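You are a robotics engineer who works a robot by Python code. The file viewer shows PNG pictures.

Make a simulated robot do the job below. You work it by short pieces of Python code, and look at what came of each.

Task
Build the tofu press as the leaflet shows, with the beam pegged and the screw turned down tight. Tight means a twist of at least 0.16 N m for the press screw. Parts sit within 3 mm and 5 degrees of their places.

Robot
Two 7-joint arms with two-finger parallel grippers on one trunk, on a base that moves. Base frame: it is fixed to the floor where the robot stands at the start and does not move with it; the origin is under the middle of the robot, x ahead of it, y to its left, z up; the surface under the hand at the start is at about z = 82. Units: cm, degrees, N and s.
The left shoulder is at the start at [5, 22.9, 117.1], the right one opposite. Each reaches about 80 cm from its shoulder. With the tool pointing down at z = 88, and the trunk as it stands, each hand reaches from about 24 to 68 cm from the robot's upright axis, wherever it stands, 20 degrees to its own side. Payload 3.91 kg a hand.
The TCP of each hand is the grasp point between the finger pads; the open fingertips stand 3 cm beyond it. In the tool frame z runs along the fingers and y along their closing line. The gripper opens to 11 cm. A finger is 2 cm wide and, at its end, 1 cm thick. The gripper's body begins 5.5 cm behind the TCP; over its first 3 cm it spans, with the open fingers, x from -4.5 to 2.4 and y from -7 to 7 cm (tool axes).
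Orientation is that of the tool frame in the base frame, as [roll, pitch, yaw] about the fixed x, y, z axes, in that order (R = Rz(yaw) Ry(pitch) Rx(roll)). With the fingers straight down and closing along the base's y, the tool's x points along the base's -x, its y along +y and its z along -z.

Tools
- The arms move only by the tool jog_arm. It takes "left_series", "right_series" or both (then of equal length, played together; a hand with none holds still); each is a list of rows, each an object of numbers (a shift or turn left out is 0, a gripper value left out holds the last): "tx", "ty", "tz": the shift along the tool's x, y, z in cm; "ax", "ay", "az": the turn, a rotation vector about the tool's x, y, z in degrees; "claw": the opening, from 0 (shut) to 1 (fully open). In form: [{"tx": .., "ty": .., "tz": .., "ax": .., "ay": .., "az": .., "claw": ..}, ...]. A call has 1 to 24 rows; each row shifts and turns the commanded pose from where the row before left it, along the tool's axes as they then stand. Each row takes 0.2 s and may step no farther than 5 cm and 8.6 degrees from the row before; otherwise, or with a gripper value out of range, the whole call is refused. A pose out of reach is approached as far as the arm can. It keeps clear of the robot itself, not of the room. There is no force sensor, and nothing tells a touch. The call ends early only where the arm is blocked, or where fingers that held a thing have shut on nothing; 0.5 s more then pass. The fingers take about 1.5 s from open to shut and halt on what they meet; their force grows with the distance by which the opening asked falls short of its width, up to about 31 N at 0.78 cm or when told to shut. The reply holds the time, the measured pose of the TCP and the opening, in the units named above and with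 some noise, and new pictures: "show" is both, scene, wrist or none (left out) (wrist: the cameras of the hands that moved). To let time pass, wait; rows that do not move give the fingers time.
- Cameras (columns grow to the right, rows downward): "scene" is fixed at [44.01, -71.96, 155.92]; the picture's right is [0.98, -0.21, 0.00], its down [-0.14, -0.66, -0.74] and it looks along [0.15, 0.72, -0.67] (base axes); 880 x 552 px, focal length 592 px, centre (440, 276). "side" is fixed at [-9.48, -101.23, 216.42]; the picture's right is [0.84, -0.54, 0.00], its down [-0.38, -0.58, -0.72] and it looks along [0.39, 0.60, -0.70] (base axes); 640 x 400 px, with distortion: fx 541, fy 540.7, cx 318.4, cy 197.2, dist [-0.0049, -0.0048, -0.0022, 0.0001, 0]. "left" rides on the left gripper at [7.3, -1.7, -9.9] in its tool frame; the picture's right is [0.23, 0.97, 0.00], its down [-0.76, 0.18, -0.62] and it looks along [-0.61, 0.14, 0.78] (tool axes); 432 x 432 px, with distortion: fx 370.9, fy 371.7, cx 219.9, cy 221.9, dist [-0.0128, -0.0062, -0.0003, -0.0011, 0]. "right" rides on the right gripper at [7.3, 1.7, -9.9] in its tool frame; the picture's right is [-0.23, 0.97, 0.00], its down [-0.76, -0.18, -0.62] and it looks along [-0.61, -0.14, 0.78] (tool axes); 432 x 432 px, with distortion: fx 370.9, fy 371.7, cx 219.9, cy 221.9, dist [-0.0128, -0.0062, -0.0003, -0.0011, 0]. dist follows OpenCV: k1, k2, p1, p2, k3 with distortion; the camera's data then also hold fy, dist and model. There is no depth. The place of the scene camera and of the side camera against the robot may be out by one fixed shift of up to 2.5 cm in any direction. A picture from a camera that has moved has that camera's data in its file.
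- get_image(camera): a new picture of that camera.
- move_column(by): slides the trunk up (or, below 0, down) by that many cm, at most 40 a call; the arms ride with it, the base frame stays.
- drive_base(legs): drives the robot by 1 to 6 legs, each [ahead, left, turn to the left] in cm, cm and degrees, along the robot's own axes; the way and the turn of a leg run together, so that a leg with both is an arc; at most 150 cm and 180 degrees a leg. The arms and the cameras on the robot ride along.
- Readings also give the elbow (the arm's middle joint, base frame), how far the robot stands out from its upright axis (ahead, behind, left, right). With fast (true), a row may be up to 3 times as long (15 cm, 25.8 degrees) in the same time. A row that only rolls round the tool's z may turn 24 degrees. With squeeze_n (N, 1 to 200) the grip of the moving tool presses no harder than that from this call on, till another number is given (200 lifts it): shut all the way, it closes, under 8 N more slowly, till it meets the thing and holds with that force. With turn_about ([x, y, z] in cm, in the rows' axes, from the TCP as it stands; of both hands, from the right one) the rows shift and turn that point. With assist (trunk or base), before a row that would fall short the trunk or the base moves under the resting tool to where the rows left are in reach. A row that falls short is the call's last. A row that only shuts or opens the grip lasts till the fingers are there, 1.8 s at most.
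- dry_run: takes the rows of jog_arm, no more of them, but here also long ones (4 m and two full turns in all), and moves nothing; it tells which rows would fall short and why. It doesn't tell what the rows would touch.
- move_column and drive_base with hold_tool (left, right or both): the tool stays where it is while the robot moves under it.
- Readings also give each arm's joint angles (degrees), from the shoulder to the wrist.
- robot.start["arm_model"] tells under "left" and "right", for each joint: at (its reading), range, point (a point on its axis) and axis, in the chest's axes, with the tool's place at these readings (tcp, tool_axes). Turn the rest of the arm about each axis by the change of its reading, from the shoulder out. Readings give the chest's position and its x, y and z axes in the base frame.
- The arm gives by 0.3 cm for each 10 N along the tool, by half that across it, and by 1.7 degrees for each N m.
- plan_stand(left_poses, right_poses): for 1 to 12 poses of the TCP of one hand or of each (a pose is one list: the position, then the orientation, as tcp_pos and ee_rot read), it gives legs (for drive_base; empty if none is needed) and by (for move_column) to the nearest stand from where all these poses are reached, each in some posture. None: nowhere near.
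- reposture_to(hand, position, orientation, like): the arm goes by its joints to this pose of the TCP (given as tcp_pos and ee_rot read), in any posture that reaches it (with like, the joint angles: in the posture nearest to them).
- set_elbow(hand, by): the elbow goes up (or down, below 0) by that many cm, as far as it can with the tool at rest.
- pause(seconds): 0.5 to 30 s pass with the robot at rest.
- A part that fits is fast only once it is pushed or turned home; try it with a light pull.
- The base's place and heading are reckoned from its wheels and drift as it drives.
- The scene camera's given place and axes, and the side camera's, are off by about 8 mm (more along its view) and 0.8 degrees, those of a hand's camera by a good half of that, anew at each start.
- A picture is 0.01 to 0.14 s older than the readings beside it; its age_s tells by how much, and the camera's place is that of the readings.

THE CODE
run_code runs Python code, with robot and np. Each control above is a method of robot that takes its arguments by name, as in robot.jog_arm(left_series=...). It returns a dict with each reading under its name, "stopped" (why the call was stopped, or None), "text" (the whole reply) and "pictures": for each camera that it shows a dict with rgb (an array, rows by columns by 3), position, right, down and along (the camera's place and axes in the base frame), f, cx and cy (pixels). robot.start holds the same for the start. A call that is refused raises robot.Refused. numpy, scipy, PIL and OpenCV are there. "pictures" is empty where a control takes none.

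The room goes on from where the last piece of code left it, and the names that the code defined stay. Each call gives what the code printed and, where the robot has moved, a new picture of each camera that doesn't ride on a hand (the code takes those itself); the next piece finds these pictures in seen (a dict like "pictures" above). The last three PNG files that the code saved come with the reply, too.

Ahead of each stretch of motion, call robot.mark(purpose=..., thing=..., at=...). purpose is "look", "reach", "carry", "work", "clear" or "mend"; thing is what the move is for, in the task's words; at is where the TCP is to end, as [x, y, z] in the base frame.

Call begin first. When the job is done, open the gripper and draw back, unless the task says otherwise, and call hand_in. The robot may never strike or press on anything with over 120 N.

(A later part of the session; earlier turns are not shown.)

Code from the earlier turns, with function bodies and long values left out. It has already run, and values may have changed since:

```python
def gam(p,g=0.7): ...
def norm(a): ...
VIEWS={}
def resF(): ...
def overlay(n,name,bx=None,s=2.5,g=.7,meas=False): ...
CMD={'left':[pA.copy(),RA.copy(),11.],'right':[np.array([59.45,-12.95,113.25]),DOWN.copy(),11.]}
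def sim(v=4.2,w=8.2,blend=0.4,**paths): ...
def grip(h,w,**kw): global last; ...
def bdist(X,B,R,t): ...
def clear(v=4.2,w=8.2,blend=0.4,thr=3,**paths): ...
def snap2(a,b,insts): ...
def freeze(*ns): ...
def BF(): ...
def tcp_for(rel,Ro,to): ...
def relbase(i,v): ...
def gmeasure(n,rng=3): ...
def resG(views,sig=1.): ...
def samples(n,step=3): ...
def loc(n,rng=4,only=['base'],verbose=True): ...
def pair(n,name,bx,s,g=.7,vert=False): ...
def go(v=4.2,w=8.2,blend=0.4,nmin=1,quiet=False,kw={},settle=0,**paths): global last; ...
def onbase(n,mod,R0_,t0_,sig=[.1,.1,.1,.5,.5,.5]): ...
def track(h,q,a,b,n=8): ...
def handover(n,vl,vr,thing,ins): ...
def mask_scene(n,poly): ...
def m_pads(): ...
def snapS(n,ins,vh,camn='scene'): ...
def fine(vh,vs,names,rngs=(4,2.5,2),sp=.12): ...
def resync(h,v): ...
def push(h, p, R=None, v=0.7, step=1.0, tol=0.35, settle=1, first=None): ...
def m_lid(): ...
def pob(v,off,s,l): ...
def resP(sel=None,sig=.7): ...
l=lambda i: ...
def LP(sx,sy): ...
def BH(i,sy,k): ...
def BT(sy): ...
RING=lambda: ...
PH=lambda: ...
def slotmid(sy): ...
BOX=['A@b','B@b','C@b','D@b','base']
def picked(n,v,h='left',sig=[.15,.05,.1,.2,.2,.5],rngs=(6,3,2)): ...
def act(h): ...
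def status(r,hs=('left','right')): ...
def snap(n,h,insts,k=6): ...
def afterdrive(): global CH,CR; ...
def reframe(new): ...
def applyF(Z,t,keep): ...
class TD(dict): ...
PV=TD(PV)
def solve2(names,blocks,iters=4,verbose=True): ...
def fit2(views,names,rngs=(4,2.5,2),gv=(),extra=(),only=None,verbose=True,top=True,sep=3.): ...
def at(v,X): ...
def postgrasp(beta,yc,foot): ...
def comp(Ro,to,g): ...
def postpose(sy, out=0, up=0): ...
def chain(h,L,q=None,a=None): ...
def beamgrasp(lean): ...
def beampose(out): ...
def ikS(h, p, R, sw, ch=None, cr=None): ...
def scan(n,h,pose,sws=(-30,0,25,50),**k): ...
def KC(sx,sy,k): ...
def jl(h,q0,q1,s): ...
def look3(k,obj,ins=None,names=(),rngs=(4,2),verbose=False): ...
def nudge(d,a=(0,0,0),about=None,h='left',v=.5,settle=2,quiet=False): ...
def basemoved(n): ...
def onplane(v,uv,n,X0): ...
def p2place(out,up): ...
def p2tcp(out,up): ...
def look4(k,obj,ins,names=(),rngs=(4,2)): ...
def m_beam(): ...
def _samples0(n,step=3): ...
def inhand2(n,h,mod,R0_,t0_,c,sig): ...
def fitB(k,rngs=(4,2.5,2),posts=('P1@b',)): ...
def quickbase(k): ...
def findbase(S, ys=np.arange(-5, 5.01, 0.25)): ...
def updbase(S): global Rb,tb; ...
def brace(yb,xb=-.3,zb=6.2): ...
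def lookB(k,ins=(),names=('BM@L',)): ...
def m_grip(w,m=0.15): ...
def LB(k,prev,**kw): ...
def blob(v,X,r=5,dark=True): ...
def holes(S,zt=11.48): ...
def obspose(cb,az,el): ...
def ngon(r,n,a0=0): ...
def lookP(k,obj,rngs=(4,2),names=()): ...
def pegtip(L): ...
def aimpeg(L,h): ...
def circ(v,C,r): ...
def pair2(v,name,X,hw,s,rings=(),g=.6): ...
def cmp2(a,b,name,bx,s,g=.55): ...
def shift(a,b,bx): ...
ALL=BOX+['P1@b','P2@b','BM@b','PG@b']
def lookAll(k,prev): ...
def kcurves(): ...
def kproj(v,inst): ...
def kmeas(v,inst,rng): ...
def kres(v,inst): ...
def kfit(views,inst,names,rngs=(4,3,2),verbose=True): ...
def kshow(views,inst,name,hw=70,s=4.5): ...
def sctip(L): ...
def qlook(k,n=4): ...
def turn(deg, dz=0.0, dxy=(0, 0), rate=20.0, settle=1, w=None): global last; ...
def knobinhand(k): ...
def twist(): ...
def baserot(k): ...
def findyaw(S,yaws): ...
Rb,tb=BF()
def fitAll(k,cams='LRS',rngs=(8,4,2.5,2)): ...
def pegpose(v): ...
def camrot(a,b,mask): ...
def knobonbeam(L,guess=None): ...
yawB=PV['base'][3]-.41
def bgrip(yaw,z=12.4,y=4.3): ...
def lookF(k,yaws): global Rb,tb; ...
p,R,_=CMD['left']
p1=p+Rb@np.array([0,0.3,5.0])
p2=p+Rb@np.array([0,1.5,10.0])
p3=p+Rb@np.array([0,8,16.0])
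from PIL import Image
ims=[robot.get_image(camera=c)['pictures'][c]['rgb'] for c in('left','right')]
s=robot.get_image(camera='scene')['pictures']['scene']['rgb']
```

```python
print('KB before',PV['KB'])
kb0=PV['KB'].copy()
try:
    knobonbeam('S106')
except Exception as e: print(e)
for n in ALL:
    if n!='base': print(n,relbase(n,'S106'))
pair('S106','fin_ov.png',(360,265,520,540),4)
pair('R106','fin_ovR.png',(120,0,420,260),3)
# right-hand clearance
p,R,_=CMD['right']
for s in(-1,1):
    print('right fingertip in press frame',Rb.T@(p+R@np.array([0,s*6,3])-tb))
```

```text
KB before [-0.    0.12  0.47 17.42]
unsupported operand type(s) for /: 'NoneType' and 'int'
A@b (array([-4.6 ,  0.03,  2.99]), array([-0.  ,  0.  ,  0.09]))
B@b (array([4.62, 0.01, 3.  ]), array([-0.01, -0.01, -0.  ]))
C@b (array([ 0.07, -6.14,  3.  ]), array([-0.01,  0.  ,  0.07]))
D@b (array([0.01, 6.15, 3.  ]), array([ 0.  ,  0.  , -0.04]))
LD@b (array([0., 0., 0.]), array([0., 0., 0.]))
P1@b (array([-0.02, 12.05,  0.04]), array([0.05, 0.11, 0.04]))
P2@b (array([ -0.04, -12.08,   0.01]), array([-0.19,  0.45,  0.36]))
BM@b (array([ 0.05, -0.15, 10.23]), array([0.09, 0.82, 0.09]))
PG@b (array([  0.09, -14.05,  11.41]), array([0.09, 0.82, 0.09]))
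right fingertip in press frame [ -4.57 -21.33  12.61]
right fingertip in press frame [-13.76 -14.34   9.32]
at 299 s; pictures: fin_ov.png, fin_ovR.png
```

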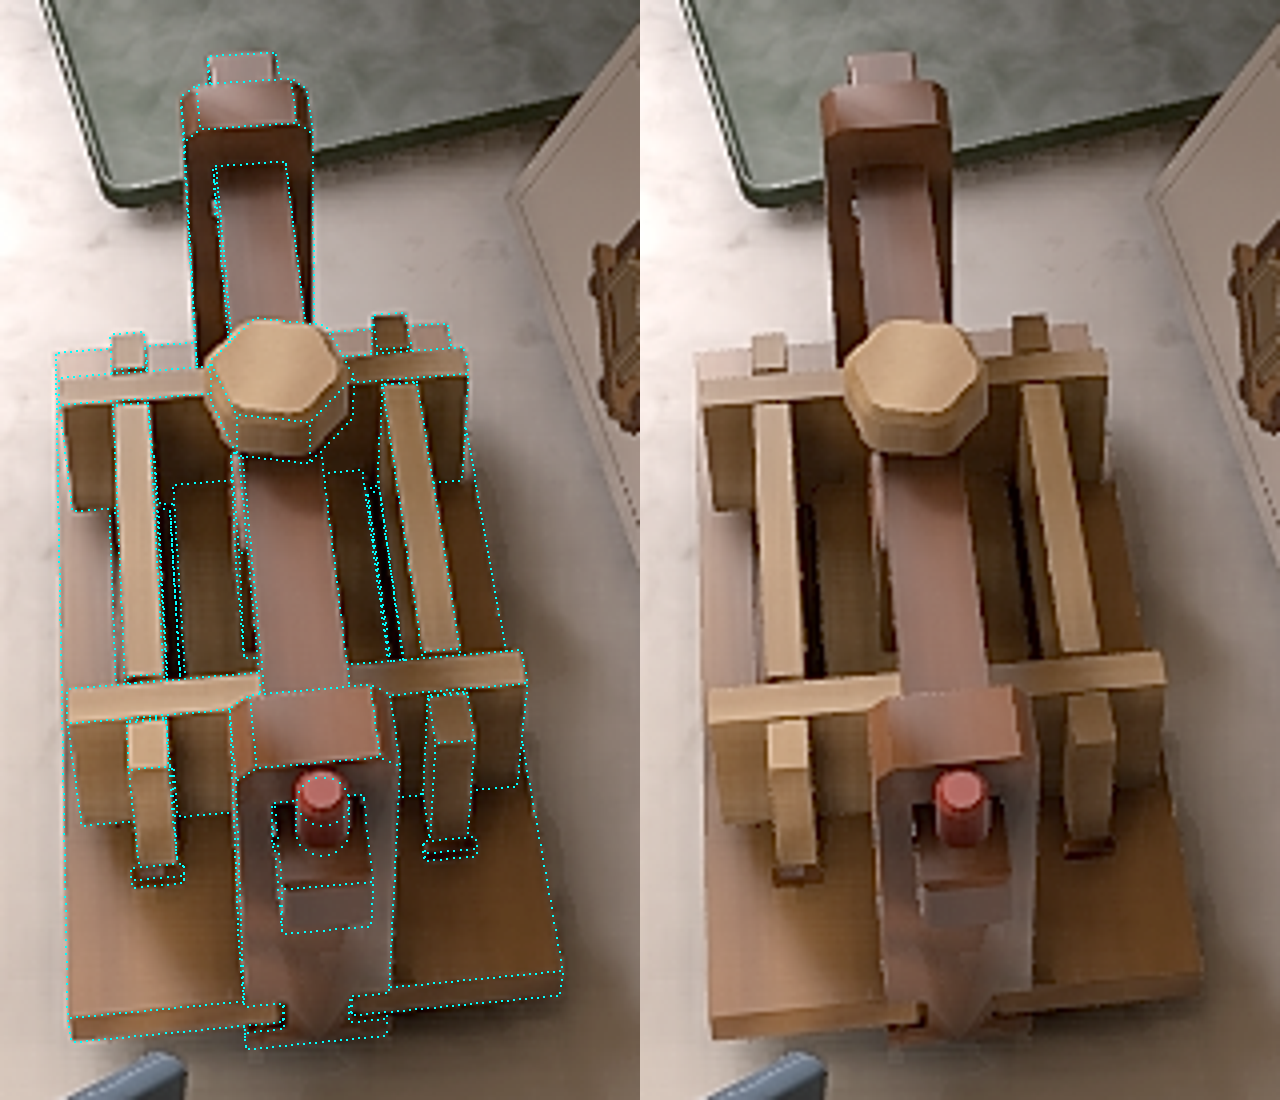

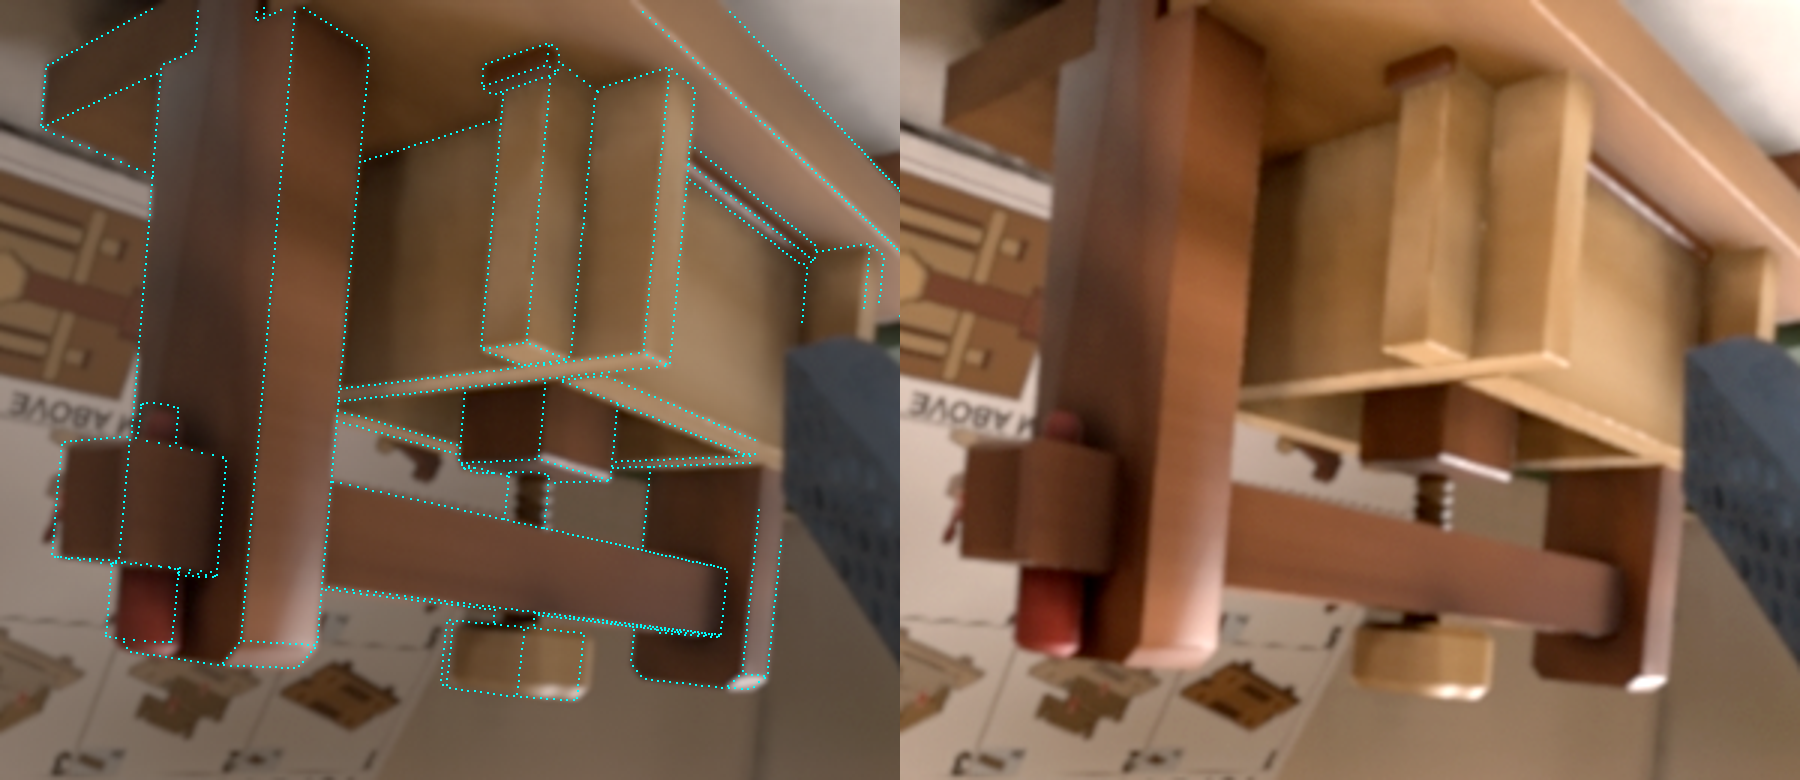

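```python
from PIL import ImageDraw
ks=['R74','R75','R76','R77','R78','R79','R80','R81','R84','R90','R105','R106']
tiles=[]
for k in ks:
    a=gam(VIEWS[k]['p'],.6)
    bx=(125,110,225,235)
    im=Image.fromarray(a).crop(bx).resize((300,375),Image.BICUBIC).rotate(180)
    ImageDraw.Draw(im).text((4,4),k,fill=(0,255,255));tiles.append(np.array(im))
Image.fromarray(np.vstack([np.hstack(tiles[:6]),np.hstack(tiles[6:])])).save('pegcmp.png')
tiles=[]
for k in('R81','R90','R106'):
    a=gam(VIEWS[k]['p'],.6)
    bx=(130,120,215,230)
    im=Image.fromarray(norm(a[bx[1]:bx[3],bx[0]:bx[2]])).resize((85*7,110*7),Image.BICUBIC).rotate(180)
    ImageDraw.Draw(im).text((4,4),k,fill=(0,255,255));tiles.append(np.array(im))
Image.fromarray(np.hstack(tiles)).save('pegcmp2.png')
```

```text
at 299 s; pictures: pegcmp.png, pegcmp2.png
```

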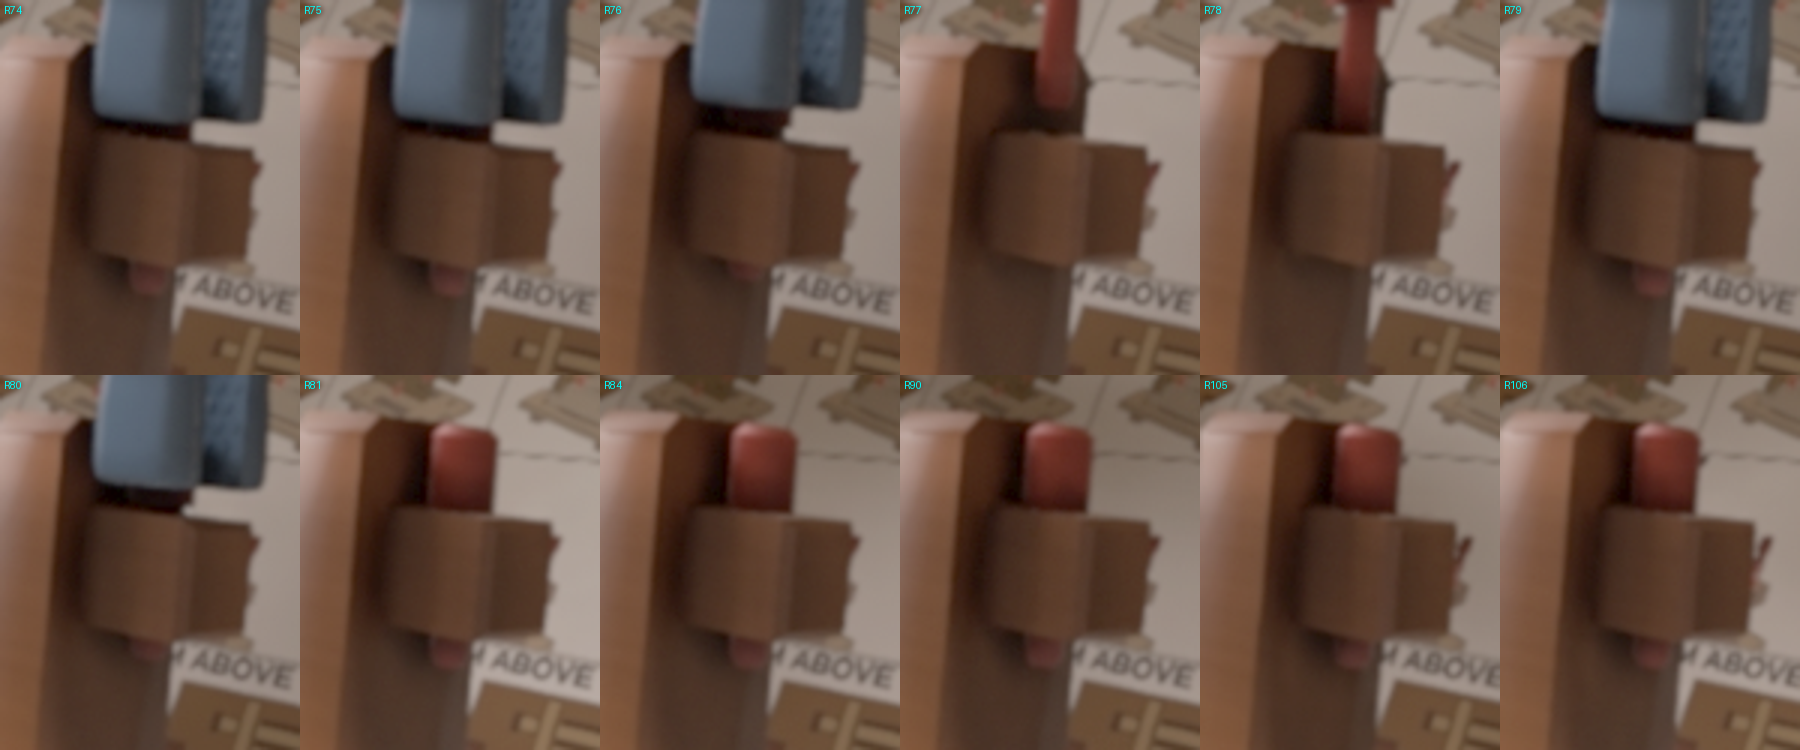

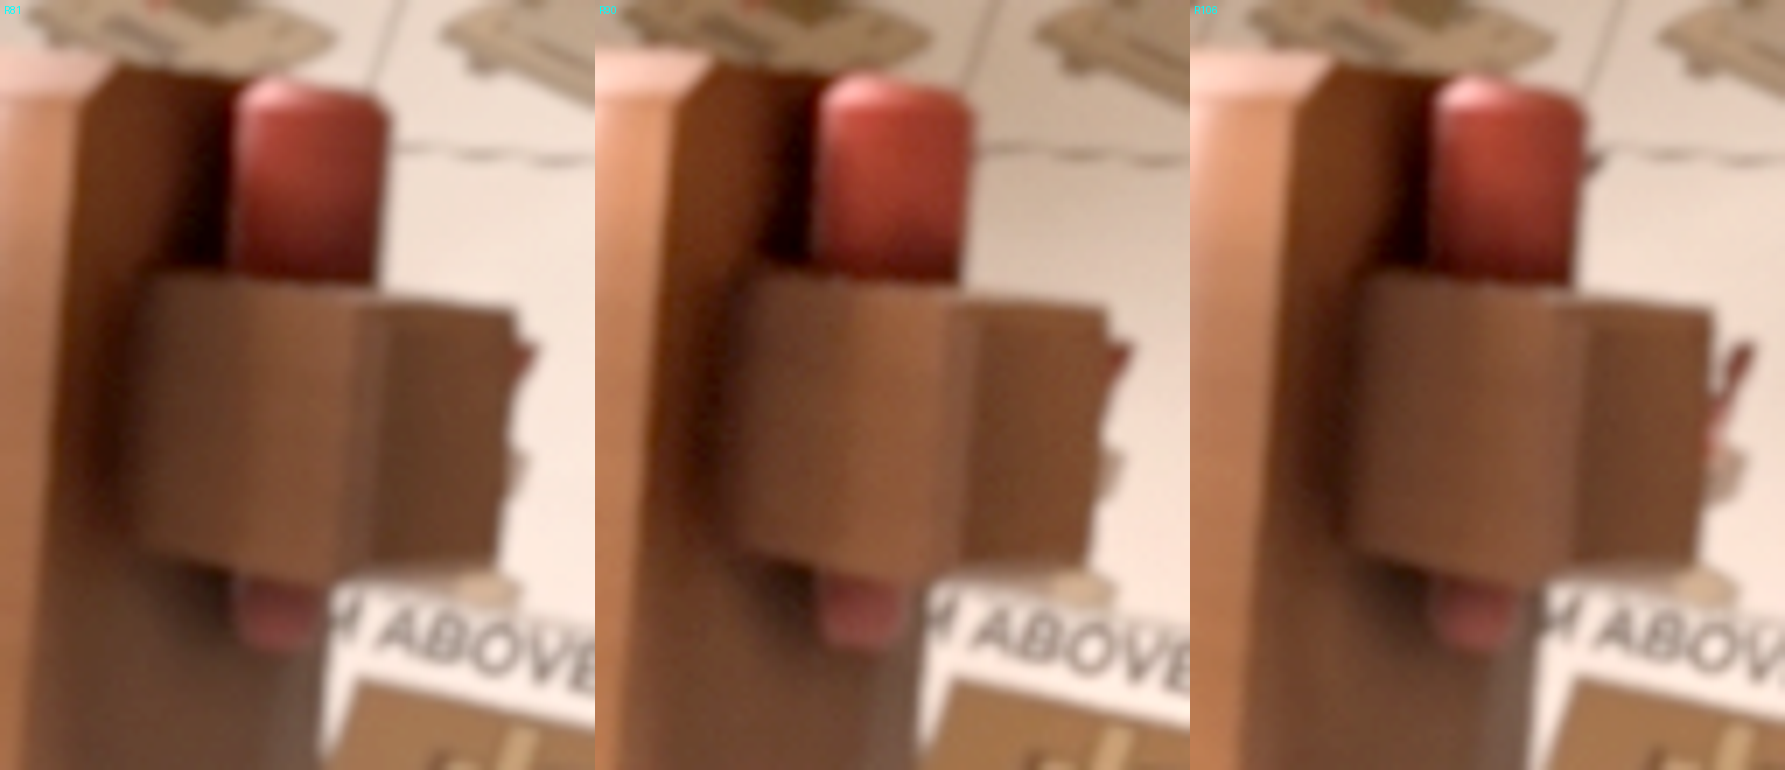

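```python
p,R,_=CMD['right'];pr=p+np.array([-3.,-1.5,9.])
d=R.T@(pr-p)
print(robot.dry_run(right_series=[dict(tx=float(d[0]/3),ty=float(d[1]/3),tz=float(d[2]/3))]*3)['text'])
try: print(sim(right=[(pr,R,11)]))
except Exception as e: print('sim',e)
```

```text
every row is in reach
rows 4
right end [ 79.  99. -78. 133. -53.  46. 115.] min [ 73.  92. -87. 131. -62.  33. 113.] max [ 79.  99. -78. 133. -53.  46. 115.] err 0.0 elbow [ -6.77 -55.57 118.01]
every row is in reach
None
at 299 s; pictures: scene, side
```

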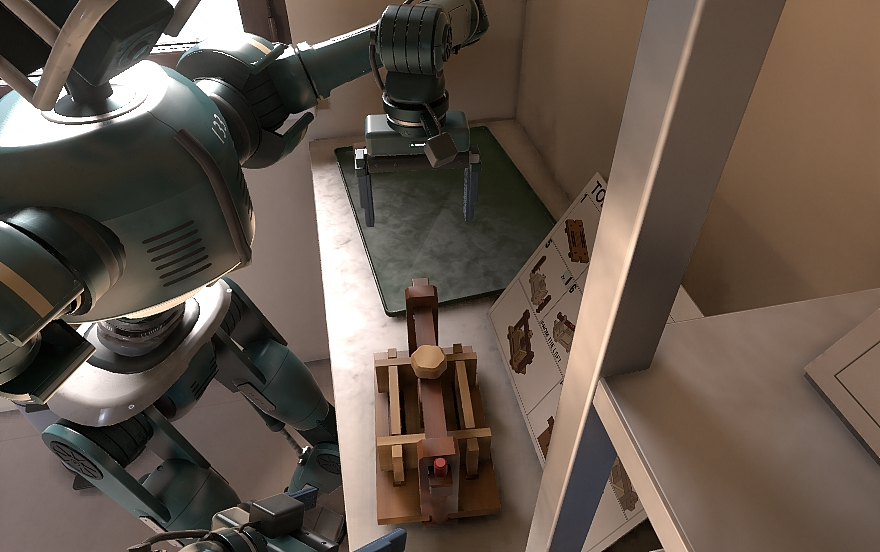

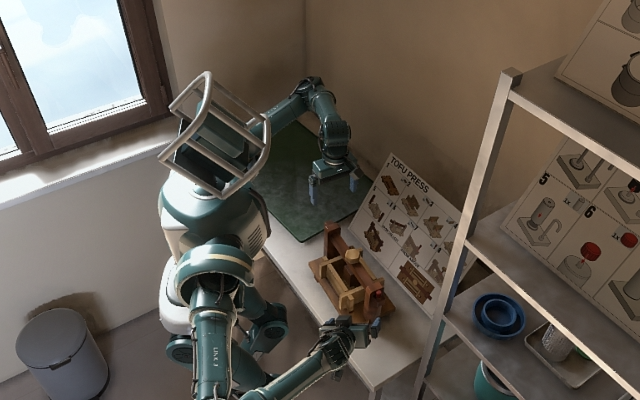

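```python
clear(right=[(pr,R,11)])
robot.mark(purpose='clear',thing='tofu press',at=[float(x) for x in pr])
r=go(right=[(pr,R,11)],v=3.0,settle=1)
s=robot.get_image(camera='scene')['pictures']['scene']['rgb']
a=VIEWS['S106']['p']['rgb']
Image.fromarray(np.hstack([a[265:540,360:520],s[265:540,360:520]])).resize((1280,1100),Image.LANCZOS).save('fin_cmp.png')
Image.fromarray(robot.get_image(camera='right')['pictures']['right']['rgb']).rotate(180).resize((864,864),Image.LANCZOS).save('fin_R.png')
```

```text
clearance {}
right p [ 35.92 -47.26 106.88] err [-0.06 -0.08 -0.01] fk err [-0.08 -0.01  0.14] rot err [-0.09  0.04 -0.1 ] w 10.93 
   q [78.7, 99.2, -76.9, 132.8, -52.9, 46.2, 115.4] elbow [-6.74, -55.48, 117.82]
t 300.6 chest [18.57, -7.96, 116.99] stopped None
at 301 s; pictures: scene, side, fin_cmp.png, fin_R.png
```

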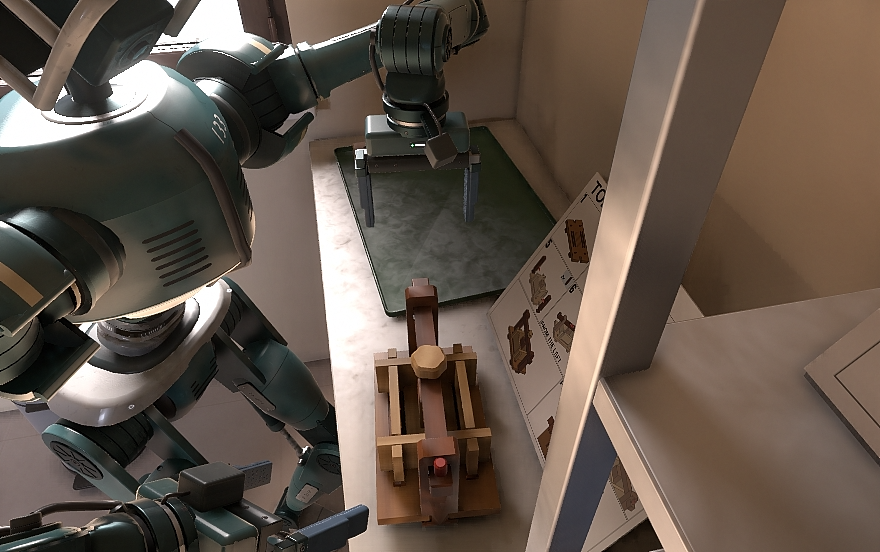

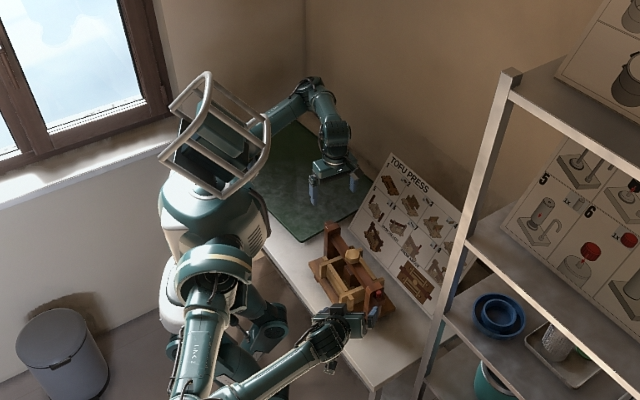

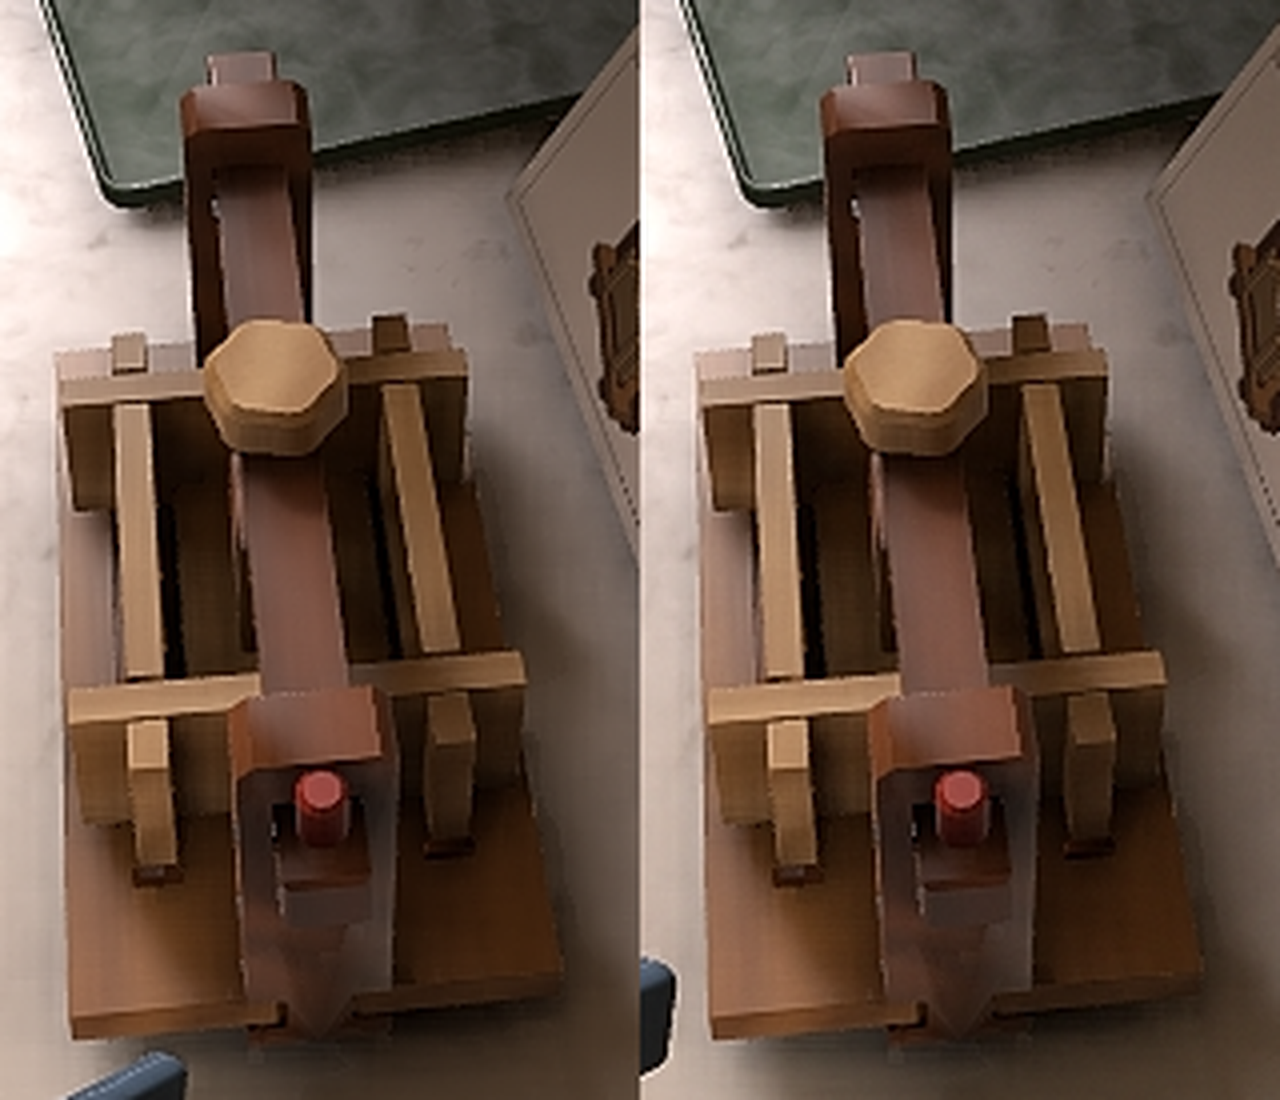

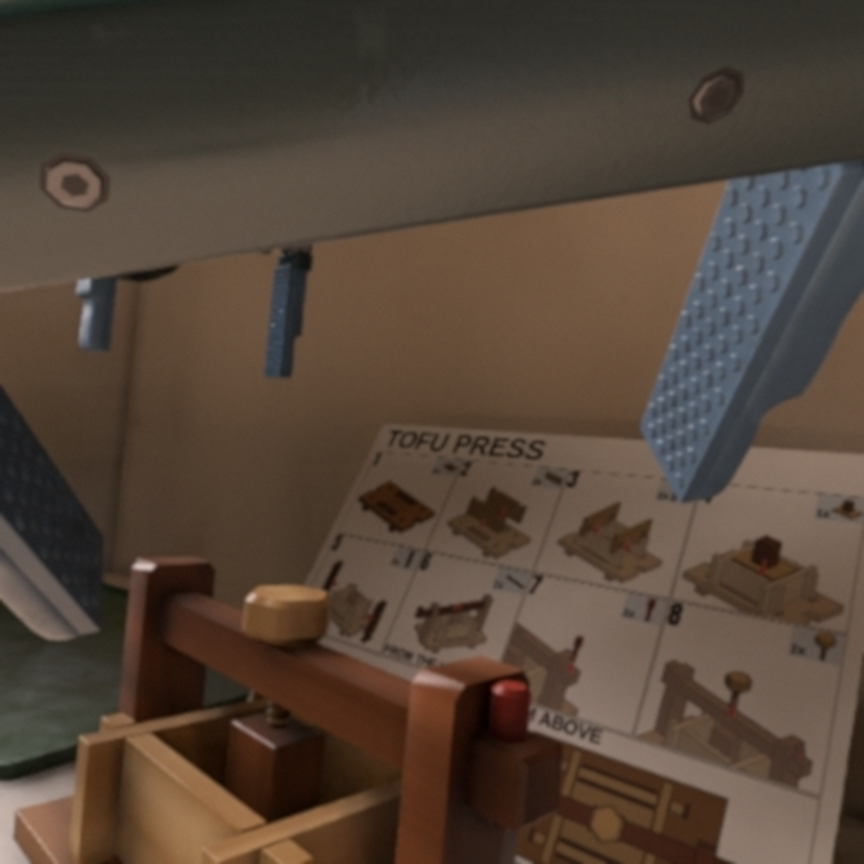

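Request:
hand_in()

```text
Handed in.
```

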